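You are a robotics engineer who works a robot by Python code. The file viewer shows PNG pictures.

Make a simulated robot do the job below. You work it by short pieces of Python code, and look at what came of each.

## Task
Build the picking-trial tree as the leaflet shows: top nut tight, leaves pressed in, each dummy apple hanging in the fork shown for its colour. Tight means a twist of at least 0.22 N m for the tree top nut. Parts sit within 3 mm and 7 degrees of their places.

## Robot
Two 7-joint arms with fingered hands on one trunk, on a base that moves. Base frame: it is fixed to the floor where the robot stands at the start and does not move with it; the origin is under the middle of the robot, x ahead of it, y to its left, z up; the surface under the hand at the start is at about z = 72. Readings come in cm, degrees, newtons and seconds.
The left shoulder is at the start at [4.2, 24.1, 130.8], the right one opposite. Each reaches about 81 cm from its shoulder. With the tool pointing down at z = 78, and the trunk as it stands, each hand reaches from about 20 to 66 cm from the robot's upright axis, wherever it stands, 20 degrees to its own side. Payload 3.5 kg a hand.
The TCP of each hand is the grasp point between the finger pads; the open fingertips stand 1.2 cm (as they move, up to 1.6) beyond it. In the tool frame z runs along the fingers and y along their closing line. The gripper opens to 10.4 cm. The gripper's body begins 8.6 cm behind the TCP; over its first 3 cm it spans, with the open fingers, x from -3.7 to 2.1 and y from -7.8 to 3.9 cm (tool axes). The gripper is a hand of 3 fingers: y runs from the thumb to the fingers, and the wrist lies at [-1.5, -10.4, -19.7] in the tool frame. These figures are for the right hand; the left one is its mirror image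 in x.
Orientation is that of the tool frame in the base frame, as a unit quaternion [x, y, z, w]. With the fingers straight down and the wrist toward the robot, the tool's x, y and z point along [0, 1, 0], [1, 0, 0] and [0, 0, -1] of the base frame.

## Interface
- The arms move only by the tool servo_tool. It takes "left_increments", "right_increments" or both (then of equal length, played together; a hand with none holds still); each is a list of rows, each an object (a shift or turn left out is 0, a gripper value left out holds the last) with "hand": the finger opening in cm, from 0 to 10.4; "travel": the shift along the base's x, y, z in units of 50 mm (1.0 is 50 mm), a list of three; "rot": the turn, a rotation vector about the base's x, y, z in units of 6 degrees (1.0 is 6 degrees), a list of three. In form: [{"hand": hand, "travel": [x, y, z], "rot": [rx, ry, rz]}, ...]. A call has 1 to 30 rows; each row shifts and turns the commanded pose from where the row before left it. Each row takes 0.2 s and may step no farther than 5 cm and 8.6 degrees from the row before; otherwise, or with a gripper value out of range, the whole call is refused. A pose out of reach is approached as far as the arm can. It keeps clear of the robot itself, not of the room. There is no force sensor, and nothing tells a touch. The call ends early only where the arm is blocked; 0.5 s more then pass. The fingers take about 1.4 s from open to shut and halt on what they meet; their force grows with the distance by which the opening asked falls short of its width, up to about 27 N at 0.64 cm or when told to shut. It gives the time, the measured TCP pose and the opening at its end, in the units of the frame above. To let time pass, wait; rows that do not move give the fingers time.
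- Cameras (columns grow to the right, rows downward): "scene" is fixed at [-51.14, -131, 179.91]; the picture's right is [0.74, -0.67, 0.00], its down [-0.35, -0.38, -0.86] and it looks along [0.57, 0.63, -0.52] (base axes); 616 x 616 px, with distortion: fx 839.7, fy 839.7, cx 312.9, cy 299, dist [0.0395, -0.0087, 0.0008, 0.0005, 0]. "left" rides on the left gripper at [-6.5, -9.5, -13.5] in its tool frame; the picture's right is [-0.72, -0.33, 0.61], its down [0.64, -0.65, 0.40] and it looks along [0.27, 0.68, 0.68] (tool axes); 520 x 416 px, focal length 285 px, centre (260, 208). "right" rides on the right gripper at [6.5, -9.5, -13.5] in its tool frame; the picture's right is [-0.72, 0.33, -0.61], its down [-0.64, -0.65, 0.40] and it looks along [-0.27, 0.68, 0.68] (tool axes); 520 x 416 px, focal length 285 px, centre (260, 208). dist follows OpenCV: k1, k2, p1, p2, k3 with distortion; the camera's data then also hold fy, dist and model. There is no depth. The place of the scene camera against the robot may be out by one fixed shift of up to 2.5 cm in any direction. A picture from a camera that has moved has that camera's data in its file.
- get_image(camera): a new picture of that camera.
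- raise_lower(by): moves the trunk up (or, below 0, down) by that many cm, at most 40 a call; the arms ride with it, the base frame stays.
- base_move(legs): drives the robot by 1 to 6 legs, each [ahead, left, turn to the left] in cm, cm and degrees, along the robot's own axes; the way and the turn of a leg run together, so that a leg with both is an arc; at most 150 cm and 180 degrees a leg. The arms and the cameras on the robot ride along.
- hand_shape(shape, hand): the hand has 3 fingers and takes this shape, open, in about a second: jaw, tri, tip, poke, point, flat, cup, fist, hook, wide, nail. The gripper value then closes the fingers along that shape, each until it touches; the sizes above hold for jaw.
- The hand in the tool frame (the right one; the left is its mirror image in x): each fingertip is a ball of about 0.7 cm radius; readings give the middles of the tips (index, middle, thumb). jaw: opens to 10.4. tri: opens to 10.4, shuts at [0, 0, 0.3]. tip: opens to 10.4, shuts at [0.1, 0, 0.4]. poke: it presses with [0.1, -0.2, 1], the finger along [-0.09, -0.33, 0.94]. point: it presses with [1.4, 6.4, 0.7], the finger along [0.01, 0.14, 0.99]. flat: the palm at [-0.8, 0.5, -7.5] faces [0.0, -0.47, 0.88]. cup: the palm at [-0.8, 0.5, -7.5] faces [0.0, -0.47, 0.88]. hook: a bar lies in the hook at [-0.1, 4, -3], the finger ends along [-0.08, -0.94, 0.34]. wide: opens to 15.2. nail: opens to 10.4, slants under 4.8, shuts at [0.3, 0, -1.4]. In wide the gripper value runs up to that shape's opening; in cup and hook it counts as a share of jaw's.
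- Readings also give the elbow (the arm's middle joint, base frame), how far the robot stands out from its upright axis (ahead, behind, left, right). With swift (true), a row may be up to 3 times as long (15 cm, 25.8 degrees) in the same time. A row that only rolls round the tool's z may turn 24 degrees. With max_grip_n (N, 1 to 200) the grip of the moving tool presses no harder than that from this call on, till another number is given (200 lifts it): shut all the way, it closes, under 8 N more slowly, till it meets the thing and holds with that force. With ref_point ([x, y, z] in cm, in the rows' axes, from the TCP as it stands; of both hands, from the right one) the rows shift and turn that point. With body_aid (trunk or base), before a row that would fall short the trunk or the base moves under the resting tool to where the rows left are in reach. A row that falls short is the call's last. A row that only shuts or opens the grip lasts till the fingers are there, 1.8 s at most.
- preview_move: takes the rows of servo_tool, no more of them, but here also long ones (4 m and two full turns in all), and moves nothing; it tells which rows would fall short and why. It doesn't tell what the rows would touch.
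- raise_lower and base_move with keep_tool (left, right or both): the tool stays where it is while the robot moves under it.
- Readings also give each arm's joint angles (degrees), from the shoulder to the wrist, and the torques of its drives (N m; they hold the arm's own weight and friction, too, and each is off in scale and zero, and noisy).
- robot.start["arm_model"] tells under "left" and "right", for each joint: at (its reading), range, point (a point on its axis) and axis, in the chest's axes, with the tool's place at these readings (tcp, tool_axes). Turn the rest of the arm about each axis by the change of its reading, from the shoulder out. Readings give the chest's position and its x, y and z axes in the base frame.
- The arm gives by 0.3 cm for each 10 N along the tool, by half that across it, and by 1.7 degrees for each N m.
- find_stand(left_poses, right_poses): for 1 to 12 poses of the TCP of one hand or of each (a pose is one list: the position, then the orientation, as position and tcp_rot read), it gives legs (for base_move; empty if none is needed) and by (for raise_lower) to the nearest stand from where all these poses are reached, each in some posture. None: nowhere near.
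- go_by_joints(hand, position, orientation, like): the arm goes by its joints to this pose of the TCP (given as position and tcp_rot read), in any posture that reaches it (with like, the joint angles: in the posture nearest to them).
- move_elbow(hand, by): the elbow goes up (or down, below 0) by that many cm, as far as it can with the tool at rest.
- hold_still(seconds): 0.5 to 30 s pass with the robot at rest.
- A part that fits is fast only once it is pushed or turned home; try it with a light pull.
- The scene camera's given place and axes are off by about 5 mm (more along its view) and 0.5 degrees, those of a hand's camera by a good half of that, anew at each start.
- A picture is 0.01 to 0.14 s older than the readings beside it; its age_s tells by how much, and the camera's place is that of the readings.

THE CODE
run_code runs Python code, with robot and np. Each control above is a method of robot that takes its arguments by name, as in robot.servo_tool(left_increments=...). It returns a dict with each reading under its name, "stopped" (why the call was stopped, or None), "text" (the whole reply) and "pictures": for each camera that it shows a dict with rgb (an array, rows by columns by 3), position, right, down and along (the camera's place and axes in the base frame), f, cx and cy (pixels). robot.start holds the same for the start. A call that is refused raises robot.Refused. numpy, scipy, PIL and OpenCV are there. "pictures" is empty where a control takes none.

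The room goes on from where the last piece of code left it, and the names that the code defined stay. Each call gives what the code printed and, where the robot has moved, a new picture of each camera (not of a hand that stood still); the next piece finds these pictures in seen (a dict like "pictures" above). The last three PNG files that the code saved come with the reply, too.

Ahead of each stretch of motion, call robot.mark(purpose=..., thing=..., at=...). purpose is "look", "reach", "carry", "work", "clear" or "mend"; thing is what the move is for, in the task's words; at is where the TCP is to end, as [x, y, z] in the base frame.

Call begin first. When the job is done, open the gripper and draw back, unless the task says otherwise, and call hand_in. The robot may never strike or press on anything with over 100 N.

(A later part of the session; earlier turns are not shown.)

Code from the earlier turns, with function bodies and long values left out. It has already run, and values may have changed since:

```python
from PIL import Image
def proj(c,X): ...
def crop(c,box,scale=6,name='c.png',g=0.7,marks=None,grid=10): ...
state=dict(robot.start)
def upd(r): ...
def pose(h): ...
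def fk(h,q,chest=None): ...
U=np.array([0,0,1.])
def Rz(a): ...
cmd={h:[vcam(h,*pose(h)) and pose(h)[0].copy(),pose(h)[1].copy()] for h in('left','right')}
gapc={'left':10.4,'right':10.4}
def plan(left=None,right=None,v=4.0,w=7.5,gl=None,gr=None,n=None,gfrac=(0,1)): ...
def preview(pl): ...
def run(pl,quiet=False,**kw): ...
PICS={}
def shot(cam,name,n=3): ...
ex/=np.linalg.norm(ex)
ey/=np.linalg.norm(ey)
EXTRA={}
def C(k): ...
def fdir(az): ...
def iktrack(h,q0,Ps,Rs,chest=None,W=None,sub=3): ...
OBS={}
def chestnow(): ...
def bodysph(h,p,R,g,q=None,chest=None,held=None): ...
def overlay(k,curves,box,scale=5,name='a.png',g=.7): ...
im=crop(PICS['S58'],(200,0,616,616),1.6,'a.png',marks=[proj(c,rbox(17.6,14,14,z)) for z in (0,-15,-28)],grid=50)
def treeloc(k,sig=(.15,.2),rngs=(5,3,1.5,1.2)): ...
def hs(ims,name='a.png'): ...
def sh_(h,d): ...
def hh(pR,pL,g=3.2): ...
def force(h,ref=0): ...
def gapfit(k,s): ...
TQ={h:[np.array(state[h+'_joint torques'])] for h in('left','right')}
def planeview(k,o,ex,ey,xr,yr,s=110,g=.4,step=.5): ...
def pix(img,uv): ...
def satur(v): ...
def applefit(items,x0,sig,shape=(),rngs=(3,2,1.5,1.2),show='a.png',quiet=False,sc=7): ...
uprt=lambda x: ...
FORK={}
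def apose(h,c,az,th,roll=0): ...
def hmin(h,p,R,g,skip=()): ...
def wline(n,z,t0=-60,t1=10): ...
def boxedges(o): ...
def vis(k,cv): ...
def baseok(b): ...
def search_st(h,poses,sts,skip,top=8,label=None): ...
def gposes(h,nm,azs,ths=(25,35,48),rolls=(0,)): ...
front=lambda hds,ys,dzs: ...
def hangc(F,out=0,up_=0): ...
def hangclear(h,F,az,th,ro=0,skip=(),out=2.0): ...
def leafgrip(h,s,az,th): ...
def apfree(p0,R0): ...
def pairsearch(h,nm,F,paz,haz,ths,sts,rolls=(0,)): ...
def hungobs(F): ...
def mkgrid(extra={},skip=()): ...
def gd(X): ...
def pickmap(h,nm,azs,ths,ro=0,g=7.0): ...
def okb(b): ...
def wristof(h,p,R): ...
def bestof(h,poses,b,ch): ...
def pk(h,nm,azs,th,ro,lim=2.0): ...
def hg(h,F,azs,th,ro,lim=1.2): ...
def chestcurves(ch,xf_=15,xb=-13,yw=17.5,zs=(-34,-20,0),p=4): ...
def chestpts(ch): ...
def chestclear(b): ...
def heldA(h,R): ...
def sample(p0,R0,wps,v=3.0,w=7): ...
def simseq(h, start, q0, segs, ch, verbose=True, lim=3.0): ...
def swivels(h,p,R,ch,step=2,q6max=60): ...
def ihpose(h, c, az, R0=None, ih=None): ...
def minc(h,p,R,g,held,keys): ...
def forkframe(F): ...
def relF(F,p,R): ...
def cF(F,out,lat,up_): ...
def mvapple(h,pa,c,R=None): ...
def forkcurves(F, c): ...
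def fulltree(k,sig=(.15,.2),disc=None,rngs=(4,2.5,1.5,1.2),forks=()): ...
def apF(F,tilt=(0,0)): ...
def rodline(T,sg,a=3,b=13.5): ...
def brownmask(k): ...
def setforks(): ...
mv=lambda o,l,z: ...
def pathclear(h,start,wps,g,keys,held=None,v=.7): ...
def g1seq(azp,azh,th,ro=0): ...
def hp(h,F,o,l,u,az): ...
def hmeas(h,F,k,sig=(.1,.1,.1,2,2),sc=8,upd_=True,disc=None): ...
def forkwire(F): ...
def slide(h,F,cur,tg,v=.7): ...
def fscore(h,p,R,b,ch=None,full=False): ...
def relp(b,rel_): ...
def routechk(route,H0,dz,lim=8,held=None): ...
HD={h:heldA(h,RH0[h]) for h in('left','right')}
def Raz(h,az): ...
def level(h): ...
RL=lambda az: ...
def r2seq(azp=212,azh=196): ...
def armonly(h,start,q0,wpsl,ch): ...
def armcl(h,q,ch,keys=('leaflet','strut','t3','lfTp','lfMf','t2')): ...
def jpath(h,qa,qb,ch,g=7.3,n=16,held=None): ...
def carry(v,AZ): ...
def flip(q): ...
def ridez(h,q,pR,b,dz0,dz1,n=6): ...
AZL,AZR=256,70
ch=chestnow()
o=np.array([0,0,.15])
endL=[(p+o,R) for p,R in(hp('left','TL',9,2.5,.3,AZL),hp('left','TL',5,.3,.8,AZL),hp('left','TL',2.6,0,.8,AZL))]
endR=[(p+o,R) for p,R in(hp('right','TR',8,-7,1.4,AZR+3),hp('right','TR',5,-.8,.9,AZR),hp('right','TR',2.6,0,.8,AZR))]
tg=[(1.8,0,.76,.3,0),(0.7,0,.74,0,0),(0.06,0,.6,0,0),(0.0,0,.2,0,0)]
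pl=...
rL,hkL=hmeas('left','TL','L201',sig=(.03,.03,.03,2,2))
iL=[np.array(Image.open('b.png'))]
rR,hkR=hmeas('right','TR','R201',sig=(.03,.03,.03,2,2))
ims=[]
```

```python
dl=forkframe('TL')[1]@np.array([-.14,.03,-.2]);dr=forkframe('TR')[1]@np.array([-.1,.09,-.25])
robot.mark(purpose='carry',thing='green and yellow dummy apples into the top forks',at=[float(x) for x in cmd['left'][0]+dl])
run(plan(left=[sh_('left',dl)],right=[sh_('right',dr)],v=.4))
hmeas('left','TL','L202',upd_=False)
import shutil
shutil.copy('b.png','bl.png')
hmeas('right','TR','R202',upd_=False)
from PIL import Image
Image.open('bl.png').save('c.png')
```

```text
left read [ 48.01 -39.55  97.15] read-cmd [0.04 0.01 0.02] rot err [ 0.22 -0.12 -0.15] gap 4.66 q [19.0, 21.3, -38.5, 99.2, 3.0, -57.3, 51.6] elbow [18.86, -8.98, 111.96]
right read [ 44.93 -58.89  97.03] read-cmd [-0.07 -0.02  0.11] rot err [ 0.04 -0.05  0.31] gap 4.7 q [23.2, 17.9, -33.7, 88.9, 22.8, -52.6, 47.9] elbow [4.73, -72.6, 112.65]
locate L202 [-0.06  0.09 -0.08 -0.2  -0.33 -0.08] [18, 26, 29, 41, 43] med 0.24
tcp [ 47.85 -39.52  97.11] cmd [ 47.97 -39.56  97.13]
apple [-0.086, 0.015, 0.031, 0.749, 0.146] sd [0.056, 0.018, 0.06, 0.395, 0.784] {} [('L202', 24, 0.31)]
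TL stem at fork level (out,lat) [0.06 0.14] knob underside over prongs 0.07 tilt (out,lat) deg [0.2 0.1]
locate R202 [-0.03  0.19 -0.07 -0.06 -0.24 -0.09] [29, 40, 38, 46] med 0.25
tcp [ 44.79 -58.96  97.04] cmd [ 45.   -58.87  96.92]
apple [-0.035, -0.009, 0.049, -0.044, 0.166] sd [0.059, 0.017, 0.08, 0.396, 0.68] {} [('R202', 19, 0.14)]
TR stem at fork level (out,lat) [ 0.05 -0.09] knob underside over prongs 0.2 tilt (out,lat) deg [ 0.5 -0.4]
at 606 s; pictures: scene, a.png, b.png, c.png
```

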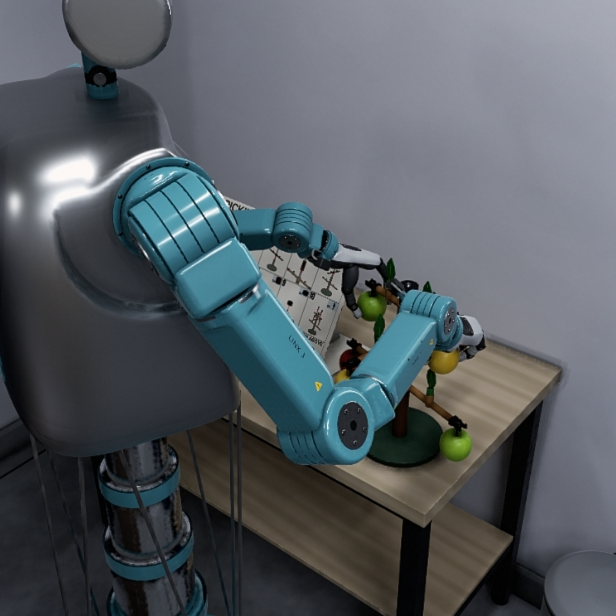

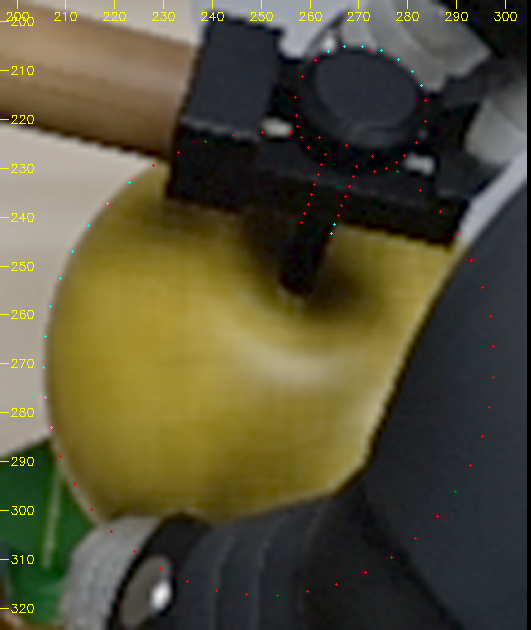

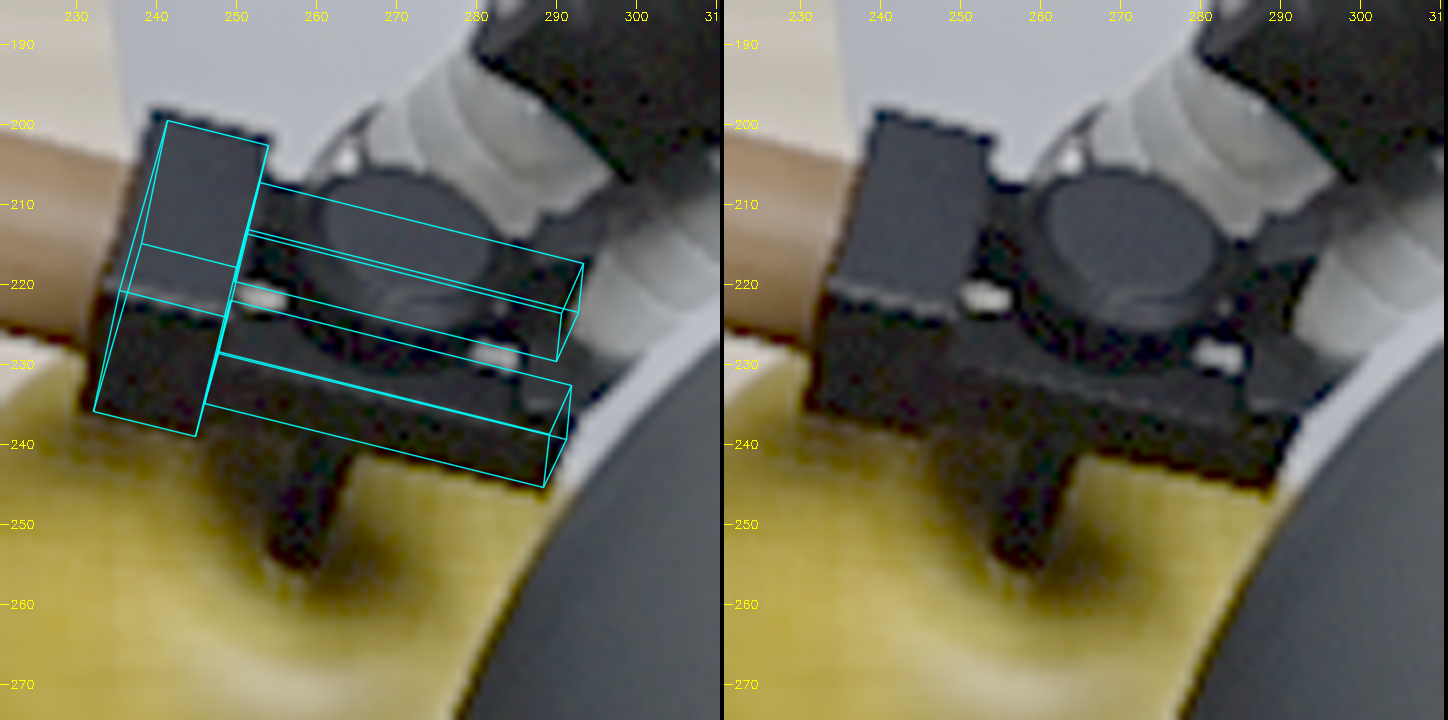

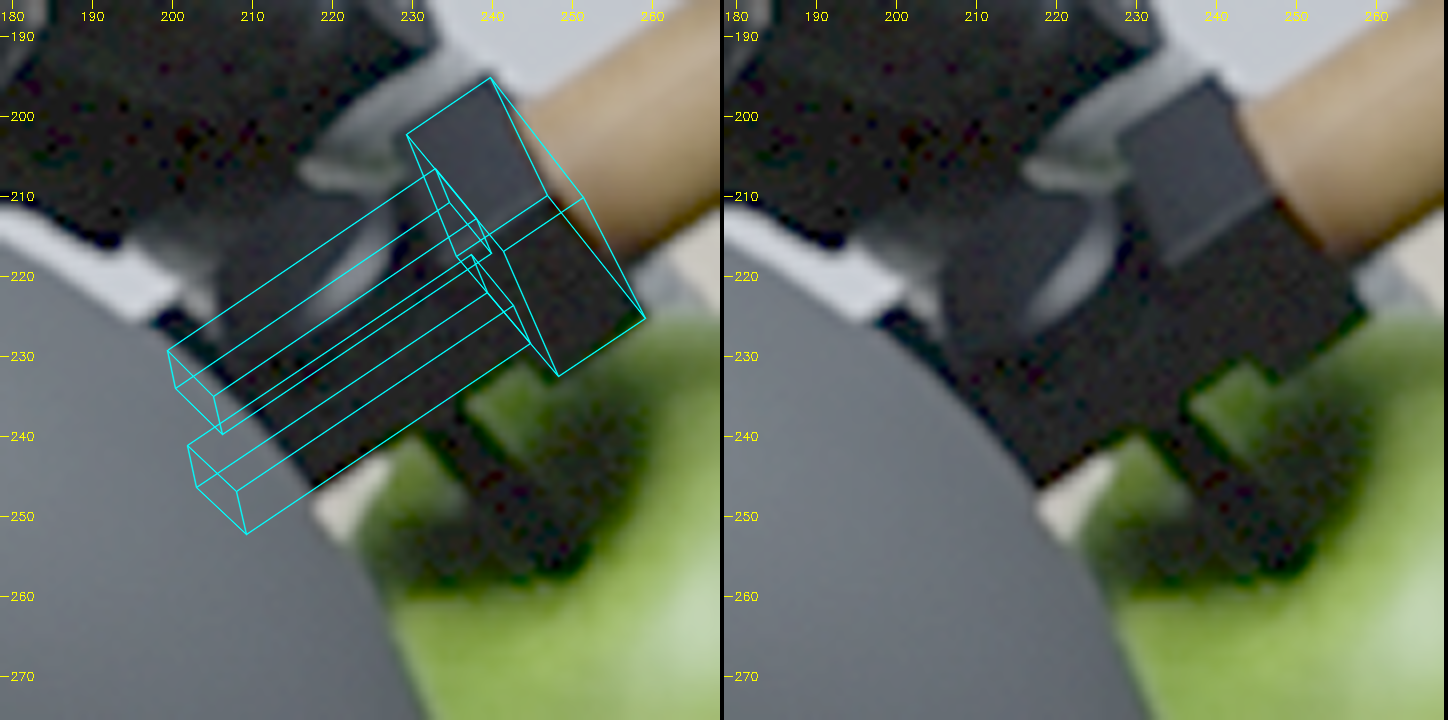

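```python
OBS.update(hungobs('TL'));OBS.update(hungobs('TR'))
print(list(OBS.keys()))
ch=chestnow()
W={}
for h,az in(('left',256),('right',70)):
    p,R=cmd[h];d=-fdir(az)
    w1=(p+4*d+1*U,R);w2=(p+9*d+2*U,R)
    W[h]=[w1,w2]
    print(h,p,d)
    simseq(h,cmd[h],state[h+'_joint angles'],[('open',[(p+.01*U,R)],7.2,None,()),('b1',[w1],7.2,None,()),('b2',[w2],7.2,None,())],ch,lim=2.0)
```

```text
['table', 'wall', 'leaflet', 'leaffoot', 'strut', 'pole', 'disc', 'trunk', 'holder', 't1', 't1s0', 't1s1', 'cab', 'sill', 't2', 't2s0', 't2s1', 't3', 't3s0', 't3s1', 'dcab', 'carton', 'lwall', 'lfLp', 'lfLm', 'lfMf', 'lfMn', 'lfTp', 'lfTm', 'bin', 'LL_a', 'LL_k', 'LR_a', 'LR_k', 'MN_a', 'MN_k', 'MF_a', 'MF_k', 'TL_a', 'TL_k', 'TR_a', 'TR_k']
left [ 47.97 -39.56  97.13] [ 0.24  0.97 -0.  ]
   open [19, 21, -38, 99, 3, -57, 52] mg 44 err 0.0 E [19, -9, 112] body 10.0 {'TL_a': (0.5, 'hand')}
   b1 [18, 27, -36, 102, 9, -56, 50] mg 42 err 0.0 E [19, -6, 113] body 11.3 {'TL_a': (0.7, 'hand')}
   b2 [17, 35, -33, 104, 17, -53, 48] mg 40 err 0.0 E [19, -2, 115] body 14.1 {}
right [ 45.   -58.87  96.92] [-0.34 -0.94 -0.  ]
   open [23, 18, -34, 88, 22, -53, 48] mg 41 err 0.0 E [5, -72, 113] body 9.3 {'TR_a': (0.4, 'hand')}
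   b1 [22, 24, -32, 92, 28, -53, 46] mg 44 err 0.0 E [3, -75, 113] body 10.6 {'TR_a': (0.6, 'hand')}
   b2 [21, 31, -29, 95, 36, -52, 42] mg 49 err 0.0 E [1, -78, 114] body 13.6 {}
at 606 s; pictures: none, as the robot has not moved
```

```python
robot.mark(purpose='clear',thing='green and yellow dummy apples in the top forks',at=[float(x) for x in W['left'][1][0]])
r=upd(robot.servo_tool(left_increments=[dict(hand=7.2)],right_increments=[dict(hand=7.2)]));gapc['left']=gapc['right']=7.2
print(r['stopped'],state['left_finger_gap'],state['right_finger_gap'])
ims=[]
for h,F,k in(('left','TL','L203'),('right','TR','R203')):
    shot(h,k);treeloc(k)
    x=applefit([(k,apF(F),'bsk')],[0]*5,(.3,.3,.2,3,3),show=None)
    u=proj(C(k),FORK[F][0]);bx=(u[0]-60,u[1]-40,u[0]+60,u[1]+110);ims.append(overlay(k,forkwire(F),bx,6,None,.4))
hs(ims,'a.png')
```

```text
None 7.32 7.21
locate L203 [ 0.03  0.03 -0.02 -0.03 -0.22 -0.16] [18, 27, 29, 42, 41] med 0.25
apple [-0.084, 0.191, 0.157, -0.918, -0.307] sd [0.033, 0.118, 0.07, 0.435, 0.795] {} [('L203', 30, 0.27)]
locate R203 [-0.05  0.18 -0.06 -0.01 -0.28 -0.07] [30, 38, 40, 40] med 0.22
apple [0.078, -0.092, 0.141, 0.559, -0.91] sd [0.027, 0.1, 0.105, 0.486, 0.63] {} [('R203', 18, 0.21)]
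at 607 s; pictures: scene, right, left, a.png
```

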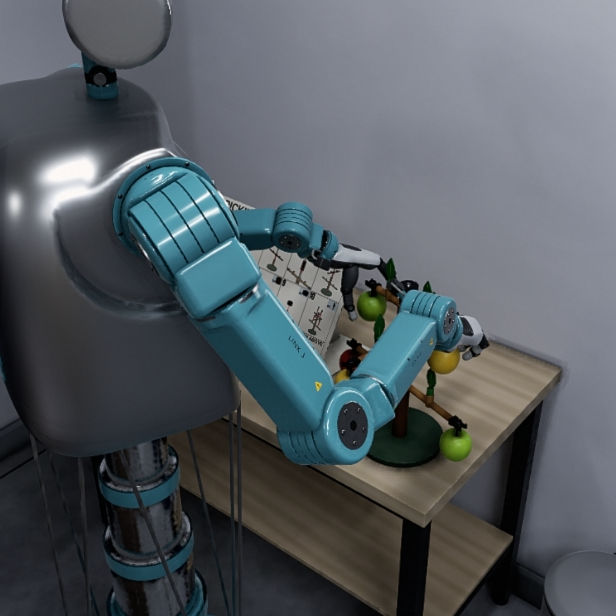

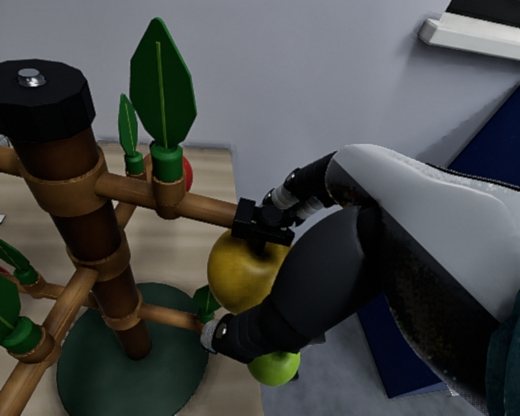

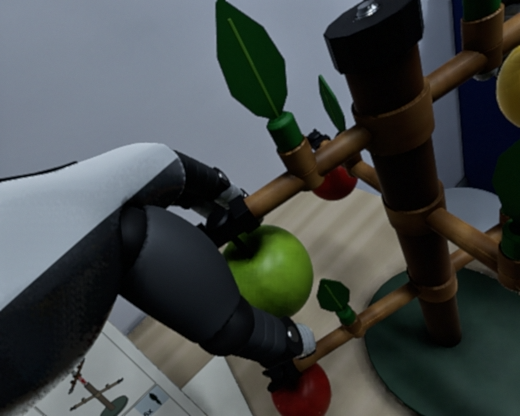

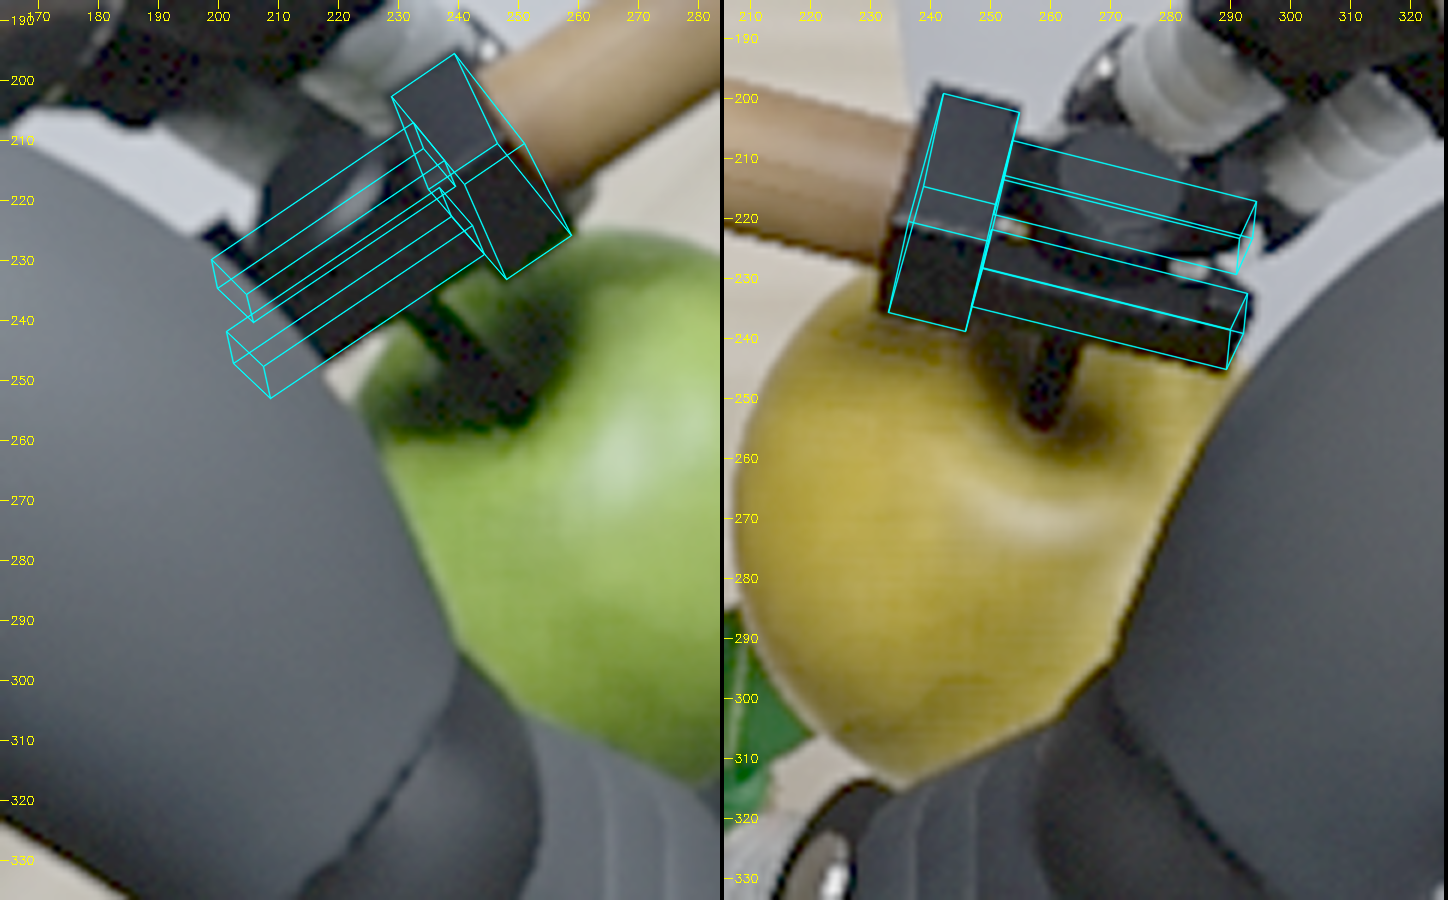

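```python
run(plan(left=W['left'],right=W['right'],v=2.2))
ims=[]
for h,F,k in(('left','TL','L204'),('right','TR','R204')):
    shot(h,k);treeloc(k)
    x=applefit([(k,apF(F),'bsk')],[0]*5,(.3,.3,.2,3,3),show=None)
    u=proj(C(k),FORK[F][0]);bx=(u[0]-50,u[1]-30,u[0]+50,u[1]+90);ims.append(overlay(k,forkwire(F),bx,7,None,.4))
hs(ims,'a.png')
```

```text
left read [ 50.11 -30.71  99.08] read-cmd [-0.03  0.11 -0.05] rot err [ 0.04 -0.26 -0.14] gap 7.31 q [16.7, 34.8, -32.2, 104.3, 16.4, -53.5, 47.0] elbow [18.78, -2.17, 114.63]
right read [ 41.94 -67.4   99.06] read-cmd [ 0.02 -0.08  0.14] rot err [ 0.04 -0.05  0.31] gap 7.23 q [20.4, 30.7, -28.2, 95.0, 36.3, -52.2, 41.8] elbow [1.12, -78.4, 114.42]
locate L204 [ 0.22 -0.09  0.14  0.34  0.01  0.02] [38, 26, 21, 21, 6] med 0.31
apple [-0.017, 0.103, 0.024, 0.611, 0.35] sd [0.03, 0.055, 0.044, 0.263, 0.424] {} [('L204', 43, 0.37)]
locate R204 [ 0.13  0.11  0.25 -0.16  0.29  0.07] [31, 23, 20, 26] med 0.19
apple [0.063, 0.031, 0.013, 1.214, -0.52] sd [0.038, 0.053, 0.054, 0.283, 0.374] {} [('R204', 41, 0.23)]
at 609 s; pictures: scene, right, left, a.png
```

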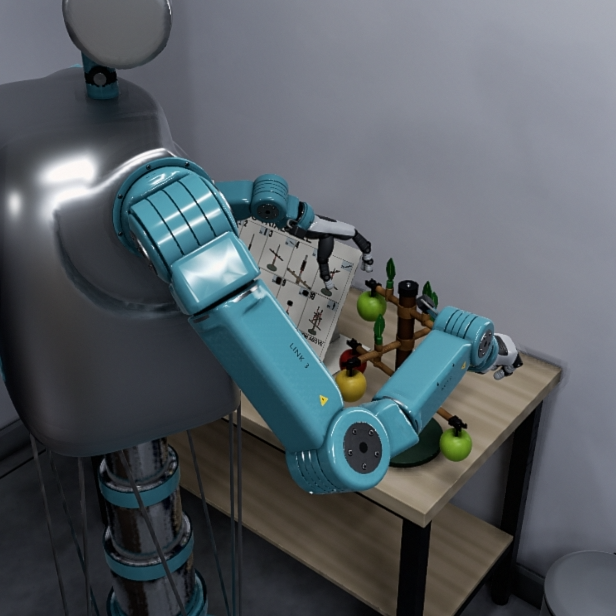

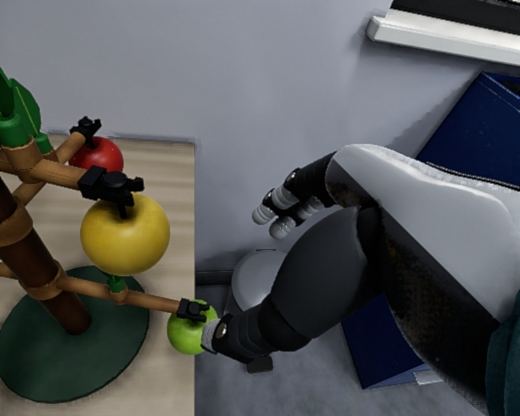

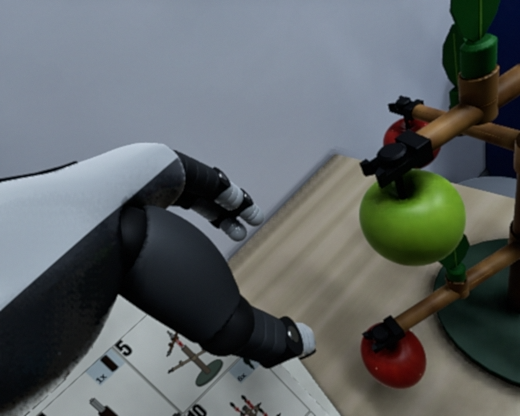

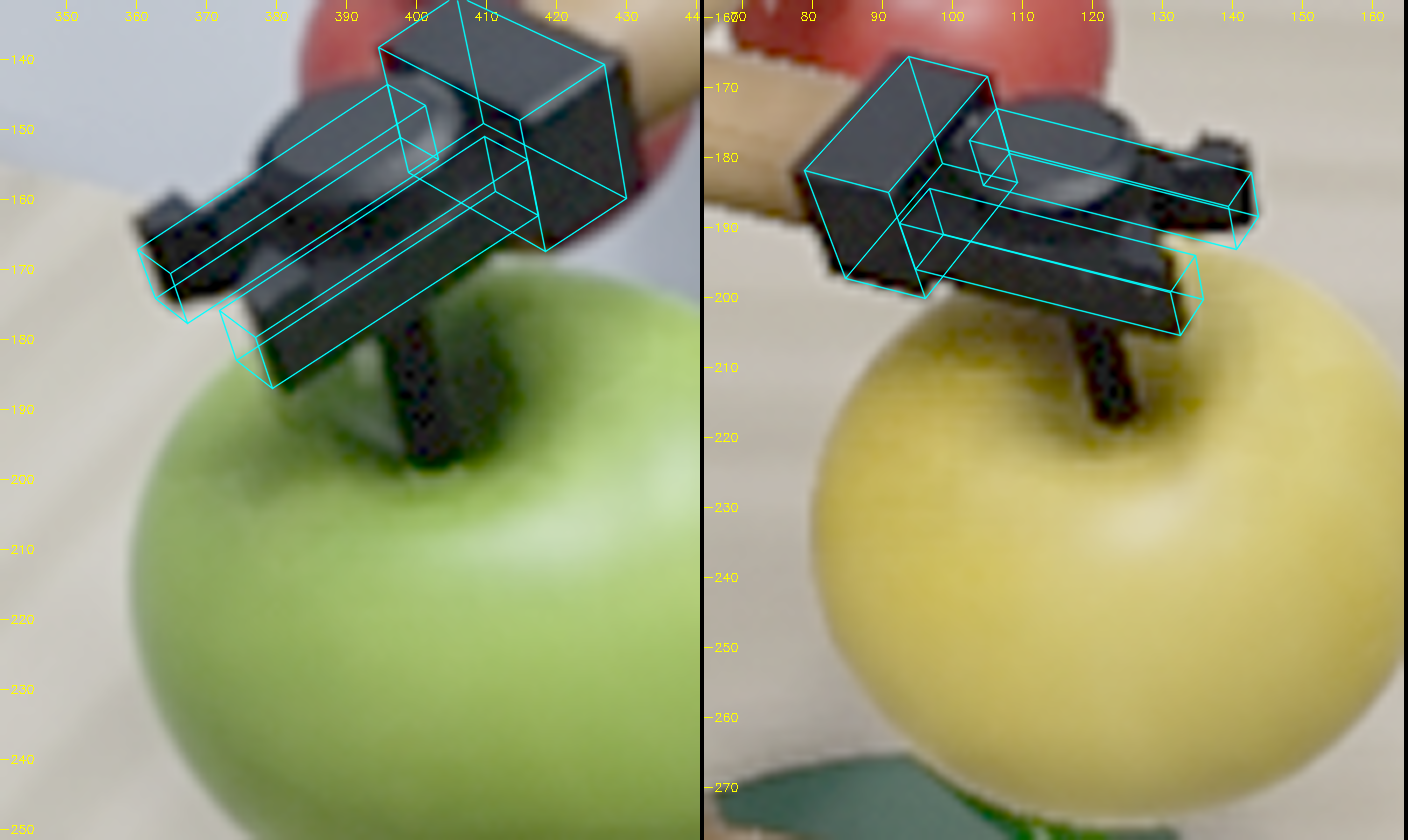

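```python
ch=chestnow();SC=np.array([-51.14,-131,179.91])
TP=np.array([FORK[F][0] for F in FORK]+[FORK[F][0]-U*4 for F in FORK]+[[46.15,-49.24,106],[46.15,-49.24,73],[47,-44,109],[45.3,-54.3,109]])
def occl(X,r):
    n=0
    for t in TP:
        d=t-SC;L=np.linalg.norm(d);d/=L;s=np.clip((X-SC)@d,0,L);dd=np.linalg.norm(X-SC-s[:,None]*d,axis=1)-r
        n+=dd.min()<.5
    return n
CAMT={'left':(np.array([-6.5,-9.5,-13.5]),np.array([[-.72,-.33,.61],[.64,-.65,.40],[.27,.68,.68]])),'right':(np.array([6.5,-9.5,-13.5]),np.array([[-.72,.33,-.61],[-.64,-.65,.40],[-.27,.68,.68]]))}
def hproj(h,p,R,P):
    o,M=CAMT[h];v=((P-p)@R-o)@M.T;return np.c_[260+285*v[:,0]/v[:,2],208+285*v[:,1]/v[:,2]]
res=[]
h='right';p0,R0=cmd[h]
for P in [(30,-70,100),(24,-72,96),(22,-74,92),(20,-76,88),(24,-78,88),(18,-72,88),(16,-74,94),(20,-70,84),(26,-80,84)]:
    for daz in (-30,-15,0):
        R=Rz(daz)@R0;P_=np.array(P,float)
        Ps,Rs=sample(p0,R0,[(P_,R)]);o=iktrack(h,np.array(state[h+'_joint angles'],float),Ps,Rs,ch,sub=2);q=o[-1][0]
        X,r,nm=bodysph(h,P_,R,7.2,q,ch);u=hproj(h,P_,R,TP)
        print(P,daz,'occl',occl(X,r),'u',u.min(0).round(),u.max(0).round(),'q',q.round(),'err',round(o[-1][1],1),'E',fk(h,q,ch)[2][3].round())
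```

```text
(30, -70, 100) -30 occl 5 u [-868.  -85.] [132. 437.] q [-10.  27. -14. 126.   1. -66.  74.] err 0.0 E [-12. -74. 112.]
(30, -70, 100) -15 occl 4 u [-354.  -87.] [161. 330.] q [ -8.  37. -14. 123.  19. -57.  63.] err 0.0 E [-12. -79. 114.]
(30, -70, 100) 0 occl 3 u [-120.  -78.] [190. 257.] q [ -3.  47. -17. 118.  38. -48.  48.] err 0.0 E [-11. -83. 117.]
(24, -72, 96) -30 occl 6 u [-1184.  -398.] [ 97. 331.] q [-25.  29.  -7. 126.   1. -53.  73.] err 0.0 E [-19. -73. 114.]
(24, -72, 96) -15 occl 6 u [-411. -239.] [140. 232.] q [-24.  40.  -7. 122.  18. -44.  62.] err 0.0 E [-18. -79. 117.]
(24, -72, 96) 0 occl 4 u [-124. -177.] [182. 202.] q [-19.  52. -13. 117.  39. -34.  46.] err 0.0 E [-16. -84. 120.]
(22, -74, 92) -30 occl 1 u [-2449. -1136.] [ 65. 278.] q [-29.  28.  -4. 118.   2. -42.  70.] err 0.0 E [-20. -72. 114.]
(22, -74, 92) -15 occl 1 u [-605. -445.] [119. 204.] q [-27.  40.  -7. 114.  21. -33.  58.] err 0.0 E [-19. -78. 117.]
(22, -74, 92) 0 occl 2 u [-187. -292.] [169. 174.] q [-21.  54. -16. 109.  43. -24.  40.] err 0.0 E [-16. -84. 121.]
(20, -76, 88) -30 occl 0 u [-12301.  -6880.] [ 26. 226.] q [-30.  27.  -2. 109.   5. -32.  67.] err 0.0 E [-21. -72. 114.]
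(20, -76, 88) -15 occl 0 u [-910. -769.] [ 95. 172.] q [-28.  41.  -8. 105.  24. -23.  53.] err 0.0 E [-20. -78. 117.]
(20, -76, 88) 0 occl 0 u [-266. -435.] [155. 143.] q [-18.  56. -23.  99.  52. -13.  33.] err 0.0 E [-16. -85. 121.]
(24, -78, 88) -30 occl 1 u [-6173. -2816.] [5287. 2608.] q [-22.  29.  -4. 104.   9. -34.  65.] err 0.0 E [-17. -74. 113.]
(24, -78, 88) -15 occl 1 u [-1640. -1167.] [ 70. 196.] q [-18.  42. -12.  99.  30. -25.  50.] err 0.0 E [-16. -80. 116.]
(24, -78, 88) 0 occl 0 u [-437. -527.] [129. 158.] q [ -7.  55. -29.  92.  65. -16.  21.] err 0.0 E [-13. -85. 120.]
(18, -72, 88) -30 occl 0 u [-2421. -1602.] [ 69. 202.] q [-35.  22.  -3. 114.  -3. -32.  69.] err 0.0 E [-23. -69. 115.]
(18, -72, 88) -15 occl 0 u [-553. -592.] [132. 161.] q [-33.  35.  -7. 111.  15. -25.  57.] err 0.0 E [-22. -75. 117.]
(18, -72, 88) 0 occl 0 u [-141. -380.] [189. 139.] q [-26.  50. -18. 106.  36. -17.  41.] err 0.0 E [-19. -82. 120.]
(16, -74, 94) -30 occl 0 u [-1082.  -502.] [ 62. 226.] q [-43.  29.   3. 127.   3. -38.  71.] err 0.0 E [-26. -72. 118.]
(16, -74, 94) -15 occl 0 u [-359. -291.] [123. 183.] q [-44.  42.   3. 123.  20. -29.  59.] err 0.0 E [-25. -78. 121.]
(16, -74, 94) 0 occl 0 u [ -84. -211.] [178. 159.] q [-41.  58.  -3. 118.  39. -18.  45.] err 0.0 E [-21. -84. 125.]
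(20, -70, 84) -30 occl 0 u [-13150. -10585.] [ 83. 184.] q [-29.  16.  -6. 104.  -8. -28.  68.] err 0.0 E [-20. -66. 112.]
(20, -70, 84) -15 occl 0 u [ -825. -1032.] [147. 146.] q [-26.  29. -12. 101.  11. -23.  55.] err 0.0 E [-19. -73. 114.]
(20, -70, 84) 0 occl 0 u [-203. -576.] [205. 126.] q [-18.  43. -25.  97.  34. -15.  38.] err 0.0 E [-16. -80. 117.]
(26, -80, 84) -30 occl 0 u [-5041.  -778.] [335034.  76943.] q [-14.  27.  -6.  89.  13. -27.  60.] err 0.0 E [-14. -74. 112.]
(26, -80, 84) -15 occl 0 u [-22989. -16944.] [ 27. 184.] q [ -8.  41. -20.  84.  39. -18.  42.] err 0.0 E [-12. -80. 115.]
(26, -80, 84) 0 occl 0 u [ -894. -1011.] [ 97. 140.] q [  1.  49. -33.  76.  92. -16. -10.] err 0.0 E [ -9. -83. 118.]
at 609 s; pictures: none, as the robot has not moved
```

```python
h='left';p0,R0=cmd[h]
for P in [(38,-28,103),(34,-30,103),(32,-28,101),(30,-30,100),(30,-32,102),(34,-34,106)]:
    for daz in (0,15,30):
        R=Rz(daz)@R0;P_=np.array(P,float)
        Ps,Rs=sample(p0,R0,[(P_,R)]);o=iktrack(h,np.array(state[h+'_joint angles'],float),Ps,Rs,ch,sub=2);q=o[-1][0]
        X,r,nm=bodysph(h,P_,R,7.2,q,ch);u=hproj(h,P_,R,TP)
        print(P,daz,'occl',occl(X,r),'u',u.min(0).round(),u.max(0).round(),'q',q.round(),'err',round(o[-1][1],1),'E',fk(h,q,ch)[2][3].round())
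p0,R0=cmd['right']
WR=[(np.array([31,-71,97.]),Rz(-5)@R0),(np.array([20,-71,88.]),Rz(-12)@R0)]
simseq('right',cmd['right'],state['right_joint angles'],[('back',WR,7.2,None,())],ch,lim=8)
```

```text
(38, -28, 103) 0 occl 0 u [323. -64.] [564. 271.] q [ -4.  45. -26. 134.   8. -63.  57.] err 0.0 E [ 11.   4. 116.]
(38, -28, 103) 15 occl 0 u [ 357. -116.] [660. 270.] q [ -5.  34. -28. 135.  -7. -76.  65.] err 0.0 E [ 10.   0. 113.]
(38, -28, 103) 30 occl 0 u [ 384. -196.] [922. 357.] q [ -4.  24. -31. 134. -21. -88.  71.] err 0.0 E [  8.  -5. 111.]
(34, -30, 103) 0 occl 0 u [285. -36.] [491. 263.] q [ -8.  41. -30. 139.  -1. -67.  59.] err 0.0 E [  9.   3. 115.]
(34, -30, 103) 15 occl 0 u [326. -78.] [591. 254.] q [ -9.  30. -33. 139. -16. -79.  66.] err 0.0 E [  7.  -1. 112.]
(34, -30, 103) 30 occl 0 u [ 359. -134.] [745. 296.] q [ -8.  20. -37. 137. -30. -90.  72.] err 0.0 E [  6.  -6. 110.]
(32, -28, 101) 0 occl 0 u [283. -70.] [487. 240.] q [-17.  43. -27. 139.  -5. -61.  61.] err 0.0 E [  6.   5. 116.]
(32, -28, 101) 15 occl 0 u [ 329. -129.] [594. 230.] q [-17.  33. -30. 140. -19. -73.  68.] err 0.0 E [  4.   1. 113.]
(32, -28, 101) 30 occl 0 u [ 368. -219.] [776. 246.] q [-16.  23. -34. 138. -33. -84.  74.] err 0.0 E [  2.  -4. 111.]
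(30, -30, 100) 0 occl 0 u [256. -64.] [462. 238.] q [-18.  39. -32. 139. -11. -62.  61.] err 0.0 E [  5.   3. 115.]
(30, -30, 100) 15 occl 0 u [ 301. -119.] [558. 224.] q [-19.  29. -35. 138. -26. -73.  68.] err 0.0 E [  2.  -1. 112.]
(30, -30, 100) 30 occl 0 u [ 347. -202.] [697. 231.] q [-18.  19. -39. 136. -39. -83.  75.] err 0.0 E [  1.  -5. 111.]
(30, -32, 102) 0 occl 0 u [251. -26.] [453. 253.] q [-13.  36. -36. 141. -11. -69.  59.] err 0.0 E [  6.   1. 114.]
(30, -32, 102) 15 occl 0 u [292. -67.] [538. 238.] q [-14.  26. -39. 140. -27. -80.  66.] err 0.0 E [  4.  -3. 111.]
(30, -32, 102) 30 occl 0 u [ 337. -121.] [657. 247.] q [-13.  17. -43. 137. -40. -89.  73.] err 0.0 E [  2.  -7. 110.]
(34, -34, 106) 0 occl 0 u [269.  28.] [471. 290.] q [  2.  33. -36. 141.  -2. -80.  57.] err 0.0 E [ 12.  -1. 113.]
(34, -34, 106) 15 occl 0 u [301.   6.] [550. 285.] q [  0.  23. -40. 140. -18. -91.  63.] err 0.0 E [ 10.  -6. 110.]
(34, -34, 106) 30 occl 0 u [336. -14.] [653. 325.] q [   1.   14.  -43.  136.  -33. -100.   69.] err 0.0 E [  9. -10. 109.]
   back [-28, 36, -10, 109, 18, -27, 53] mg 29 err 0.0 E [-20, -76, 116] body 11.1 {'TR_a': (6.9, 'hand')}
at 609 s; pictures: none, as the robot has not moved
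```

```python
WL=[(np.array([35,-27,108.]),Rz(-5)@cmd['left'][1])]
q,_,info=simseq('left',cmd['left'],state['left_joint angles'],[('back',WL,7.2,None,())],ch,lim=8)
print(hproj('left',*WL[0],TP).round())
assert all(v[0]>2.5 for v in info[0][-1].values())
pl=plan(left=WL,right=WR,v=3.5)
print(preview(pl))
robot.mark(purpose='clear',thing='finished picking-trial tree',at=[20,-71,88])
run(pl)
shot('left','L205');shot('right','R205');shot('scene','S205',5);EXTRA['S205']=EXTRA['S190'].copy()
hs([crop(PICS['S205'],(320,240,490,480),5,None,g=.6)],'a.png')
hs([crop(PICS['L205'],(220,0,520,330),3.6,None,g=.55)],'b.png')
```

```text
back [-6, 53, -21, 144, 16, -66, 58] mg 0 err 1.1 E [12, 8, 120] body 5.8 {'leaflet': (7.9, 'hand'), 't3': (6.1, 'hand'), 'TL_a': (5.9, 'hand'), 'TL_k': (6.9, 'hand')}
[[327. 261.]
 [485. 140.]
 [336. 131.]
 [498. 194.]
 [315. 161.]
 [454.  59.]
 [335. 274.]
 [485. 160.]
 [343. 149.]
 [497. 219.]
 [327. 185.]
 [456.  90.]
 [376.  72.]
 [418. 246.]
 [326.  76.]
 [411.  14.]]
left hand would fall short: row 10 (row 10: joint 4 at its end (1 is at the shoulder); short by 0.8 cm and 0.0 degrees; the last pose is in reach with the trunk moved by 5.0 cm; with body_aid the robot looks for a place from which the rows are in reach)
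left fingertips at the last pose, as now bent (base frame): [[38.9, -28.9, 108.5], [39.5, -27.3, 108.1], [30.9, -25.8, 107.0]]
right fingertips at the last pose, as now bent (base frame): [[24.0, -72.6, 88.0], [23.2, -73.9, 87.1], [16.3, -68.5, 87.8]]
{'stopped': None, 'text': 'left hand would fall short: row 10 (row 10: joint 4 at its end (1 is at the shoulder); short by 0.8 cm and 0.0 degrees; the last pose is in reach with the trunk moved by 5.0 cm; with body_aid the robot looks for a place from which the rows are in reach)\nleft fingertips at the last pose, as now bent (base frame): [[38.9, -28.9, 108.5], [39.5, -27.3, 108.1], [30.9, -25.8, 107.0]]\nright fingertips at the last pose, as now bent (base frame): [[24.0, -72.6, 88.0], [23.2, -73.9, 87.1], [16.3, -68.5, 87.8]]', 'left hand would fall short': 'row 10 (row 10: joint 4 at its end (1 is at the shoulder); short by 0.8 cm and 0.0 degrees; the last pose is in reach with the trunk moved by 5.0 cm; with body_aid the robot looks for a place from which the rows are in reach)', 'left fingertips at the last pose, as now bent (base frame)': [[38.9, -28.9, 108.5], [39.5, -27.3, 108.1], [30.9, -25.8, 107.0]], 'right fingertips at the last pose, as now bent (base frame)': [[24.0, -72.6, 88.0], [23.2, -73.9, 87.1], [16.3, -68.5, 87.8]], 'pictures': {}}
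left read [ 35.72 -27.05 107.63] read-cmd [ 0.72 -0.05 -0.37] rot err [ 0.02 -0.22  0.06] gap 7.31 q [-4.9, 53.2, -22.2, 143.9, 16.0, -65.4, 58.1] elbow [12.6, 7.15, 119.75]
right read [ 19.86 -70.91  88.06] read-cmd [-0.14  0.09  0.06] rot err [-0.3   0.07  0.12] gap 7.23 q [-28.6, 36.2, -10.5, 109.9, 16.4, -27.1, 54.5] elbow [-20.32, -76.01, 116.07]
at 611 s; pictures: scene, right, left, a.png, b.png
```

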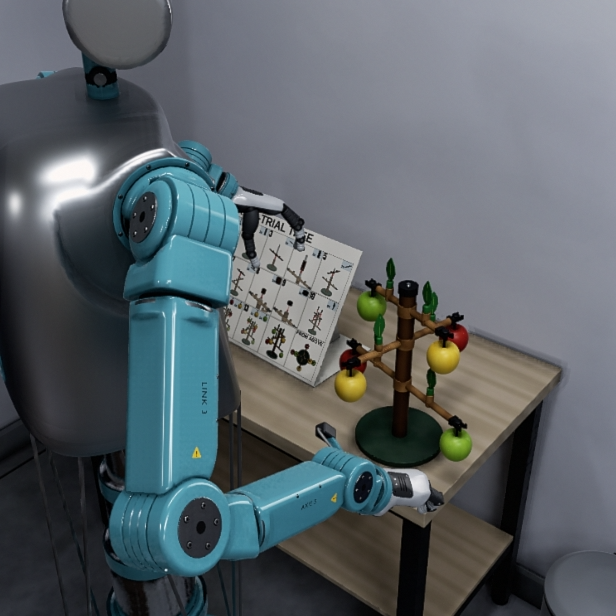

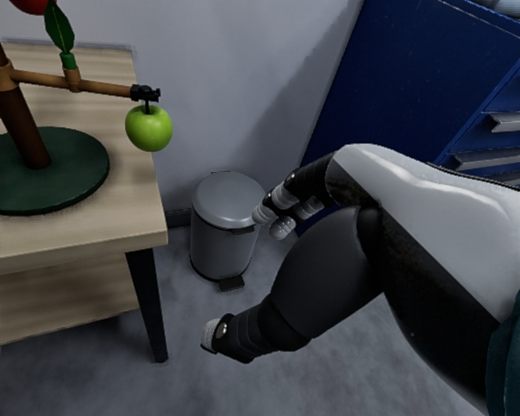

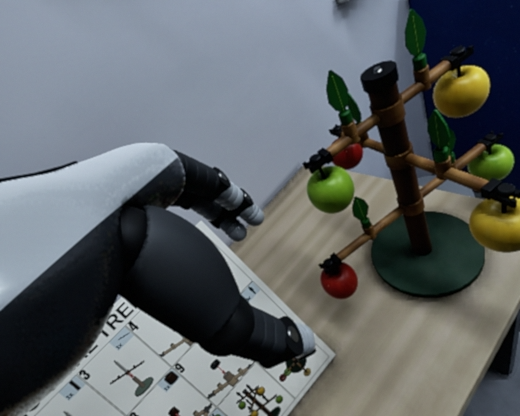

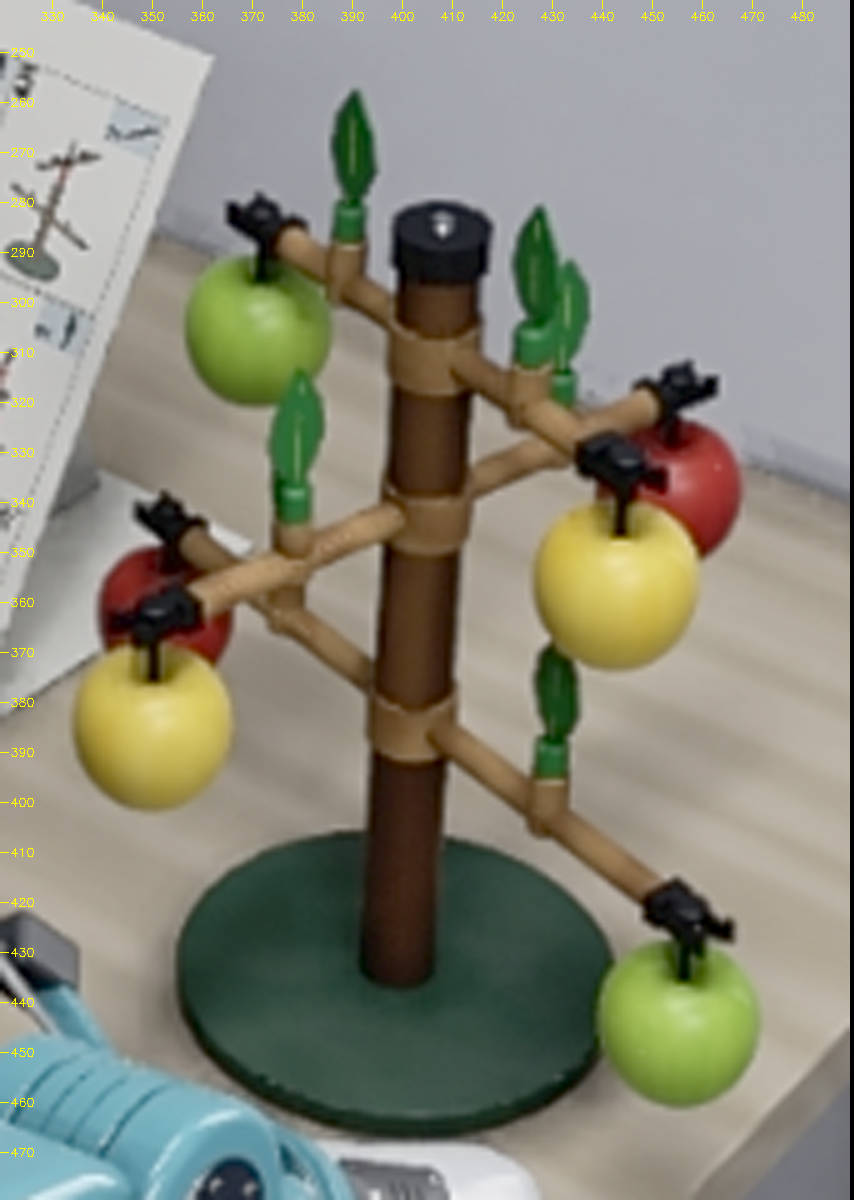

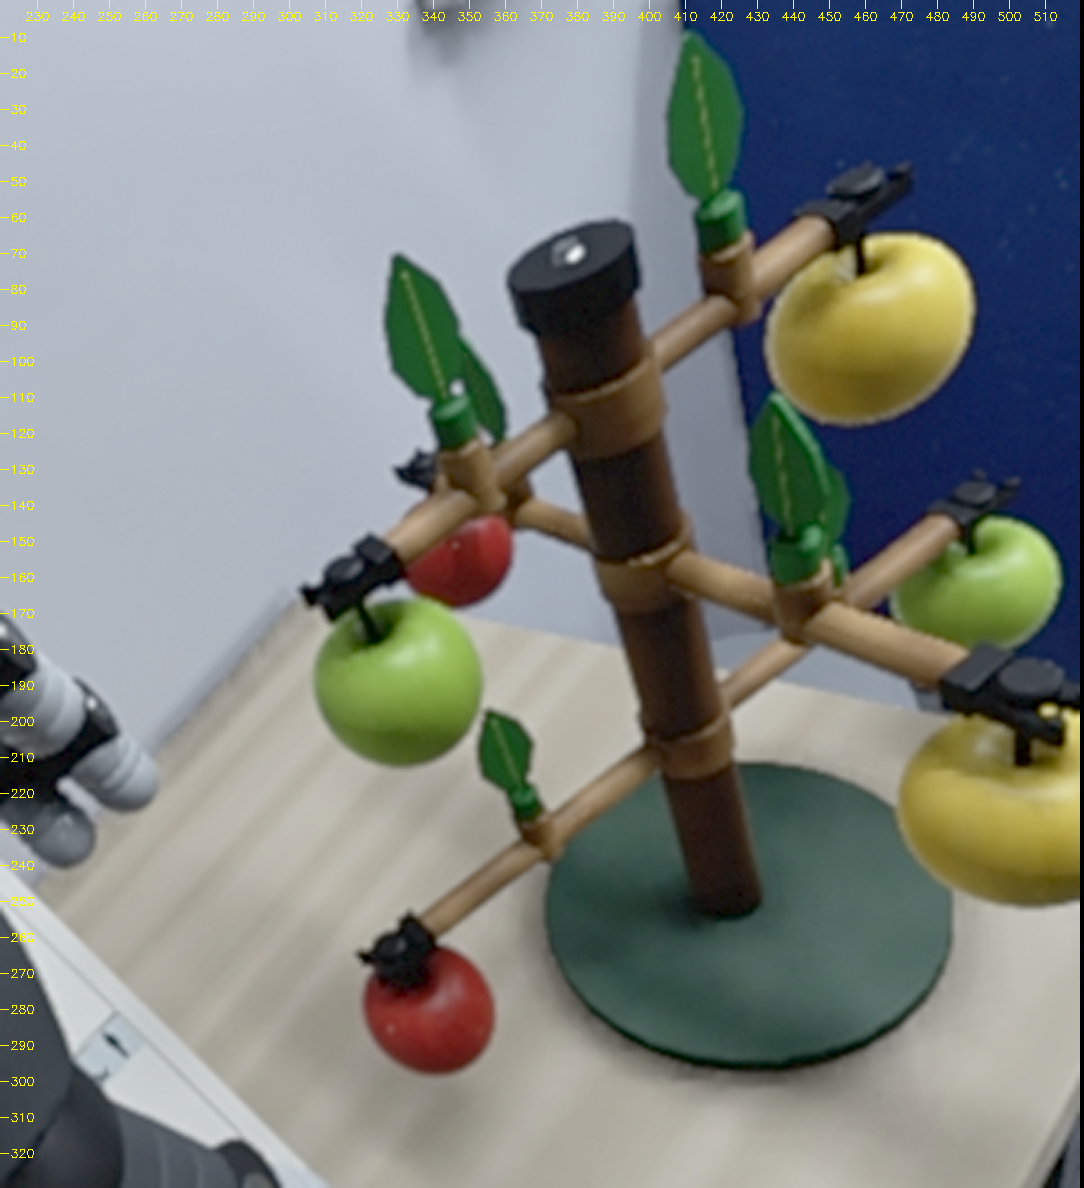

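```python
cmd['left']=list(pose('left'))
treeloc('L205')
try: treeloc('S205')
except Exception as e: print(e)
for F in FORK:
    print(F,end=' ')
    applefit([('L205',apF(F),'bsk'),('S205',apF(F),'bsk')],[0]*5,(.3,.3,.3,3,3),show=None)
# best stored leaflet views
_,c0,Rl,hs_=OBS['leaflet']
sc=[]
for k,c in PICS.items():
    try:
        cc=C(k);P=np.array([c0+Rl@np.array([a*hs_[0],b*hs_[1],0]) for a in(-.8,0,.8) for b in(-.8,0,.8)])
        z=(P-cc['position'])@cc['along']
        if z.min()<3: continue
        u=proj(cc,P);H,Wd=c['rgb'].shape[:2];ins=((u>0)&(u<[Wd,H])).all(1).sum()
        sc.append((ins,round(float(cc['f']/np.linalg.norm(c0-cc['position'])),1),k))
    except Exception as e: pass
print(sorted(sc,reverse=True)[:25]);print(Rl)
import os;print([f for f in os.listdir('.') if f.endswith('.png')])
```

```text
locate L205 [ 0.26  0.    0.13 -0.04  0.07 -0.06] [121, 46, 46, 46, 40] med 0.22
locate S205 [ 0.02  0.3  -0.1  -0.09  0.01  0.02] [182, 63, 51, 59, 61] med 0.12
LL apple [-0.033, 0.058, 0.021, -0.225, 1.196] sd [0.027, 0.033, 0.035, 0.426, 0.451] {} [('L205', 46, 0.41), ('S205', 39, 0.19)]
LR apple [-0.039, -0.213, 0.224, -0.413, 0.046] sd [0.04, 0.031, 0.035, 0.68, 0.622] {} [('L205', 13, 0.53), ('S205', 44, 0.16)]
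MF apple [-0.014, 0.025, 0.011, 0.253, 0.211] sd [0.034, 0.024, 0.026, 0.642, 0.582] {} [('L205', 30, 0.18), ('S205', 38, 0.24)]
MN apple [-0.165, -0.026, -0.098, 0.219, -0.35] sd [0.018, 0.027, 0.026, 0.346, 0.474] {} [('L205', 28, 0.17), ('S205', 51, 0.22)]
TL apple [-0.057, 0.201, -0.059, 0.037, 0.693] sd [0.016, 0.025, 0.019, 0.338, 0.419] {} [('L205', 58, 0.18), ('S205', 50, 0.18)]
TR apple [0.115, 0.075, 0.018, 1.432, 0.373] sd [0.038, 0.04, 0.042, 0.855, 0.855] {} [('L205', 9, 0.22), ('S205', 40, 0.25)]
[(np.int64(8), 7.7, 'L0')]
[[ 0.08 -0.5   0.86]
 [-1.   -0.04  0.07]
 [-0.   -0.86 -0.5 ]]
['r.png', 'a.png', 'bl.png', 'c.png', 's.png', 'n.png', 'l.png', 'm.png', 'b.png']
at 611 s; pictures: none, as the robot has not moved
```

```python
treeloc('R205')
applefit([('R205',apF('LR'),'bsk'),('S205',apF('LR'),'bsk')],[0]*5,(.3,.3,.3,3,3),show=None)
u=proj(C('R205'),FORK['LR'][0]);bx=(u[0]-35,u[1]-25,u[0]+35,u[1]+65)
hs([overlay('R205',forkwire('LR'),bx,10,None,.45),overlay('R205',[],bx,10,None,.45)],'a.png')
ex=Rl[:,0];ey=-Rl[:,1] if Rl[2,1]<0 else Rl[:,1]
im=planeview('L0',c0,ex,ey,(-22,22),(-16,16),s=40,g=.8,step=5);Image.fromarray(im).save('b.png')
sc2=[]
for k,c in PICS.items():
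    try:
        cc=C(k);P=np.array([c0+ex*a+ey*-9.5 for a in(-3,5,12,18)])
        z=(P-cc['position'])@cc['along']
        if z.min()<3: continue
        u=proj(cc,P);H,Wd=c['rgb'].shape[:2];ins=((u>0)&(u<[Wd,H])).all(1).sum()
        sc2.append((int(ins),round(float(cc['f']/np.linalg.norm(P.mean(0)-cc['position'])),1),k))
    except Exception as e: err=e
print(sorted(sc2,reverse=True)[:25],len(PICS))
```

```text
Traceback (most recent call last):
  File "code432", line 1, in <module>
    treeloc('R205')
    ~~~~~~~^^^^^^^^
  File "code263", line 7, in treeloc
    locate(k,None,grid=True,sig=sig,rngs=rngs,more=lambda c:[(B1(T1,c,k),vf),(B2(T2,c,k),vf),(B3(T3,c,k),vf),(cat([sil(c,P3+U*a,P3+U*b,1.487,n=8) for a,b in((74.5,83.5),(87,93),(96,100),(102.6,104))]),vf)])
    ~~~~~~^^^^^^^^^^^^^^^^^^^^^^^^^^^^^^^^^^^^^^^^^^^^^^^^^^^^^^^^^^^^^^^^^^^^^^^^^^^^^^^^^^^^^^^^^^^^^^^^^^^^^^^^^^^^^^^^^^^^^^^^^^^^^^^^^^^^^^^^^^^^^^^^^^^^^^^^^^^^^^^^^^^^^^^^^^^^^^^^^^^^^^^^^^^^^^^^^^^^
  File "code26", line 6, in locate
    c=cc(PICS[k],extra=e);O=[]
TypeError: 'dict' object is not callable
at 611 s; pictures: none, as the robot has not moved
```

```python
import linecache, ast
found=[]
for n in range(1,440):
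    src=''.join(linecache.getlines('code%d'%n))
    if 'def cc(' in src:
        for node in ast.parse(src).body:
            if isinstance(node,ast.FunctionDef) and node.name=='cc': found.append((n,ast.get_source_segment(src,node)))
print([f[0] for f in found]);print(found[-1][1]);exec(found[-1][1])
```

```text
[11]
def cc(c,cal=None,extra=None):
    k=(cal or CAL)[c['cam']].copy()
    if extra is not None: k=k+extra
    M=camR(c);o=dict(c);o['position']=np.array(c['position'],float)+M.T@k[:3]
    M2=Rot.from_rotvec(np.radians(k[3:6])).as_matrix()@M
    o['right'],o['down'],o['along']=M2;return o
at 611 s; pictures: none, as the robot has not moved
```

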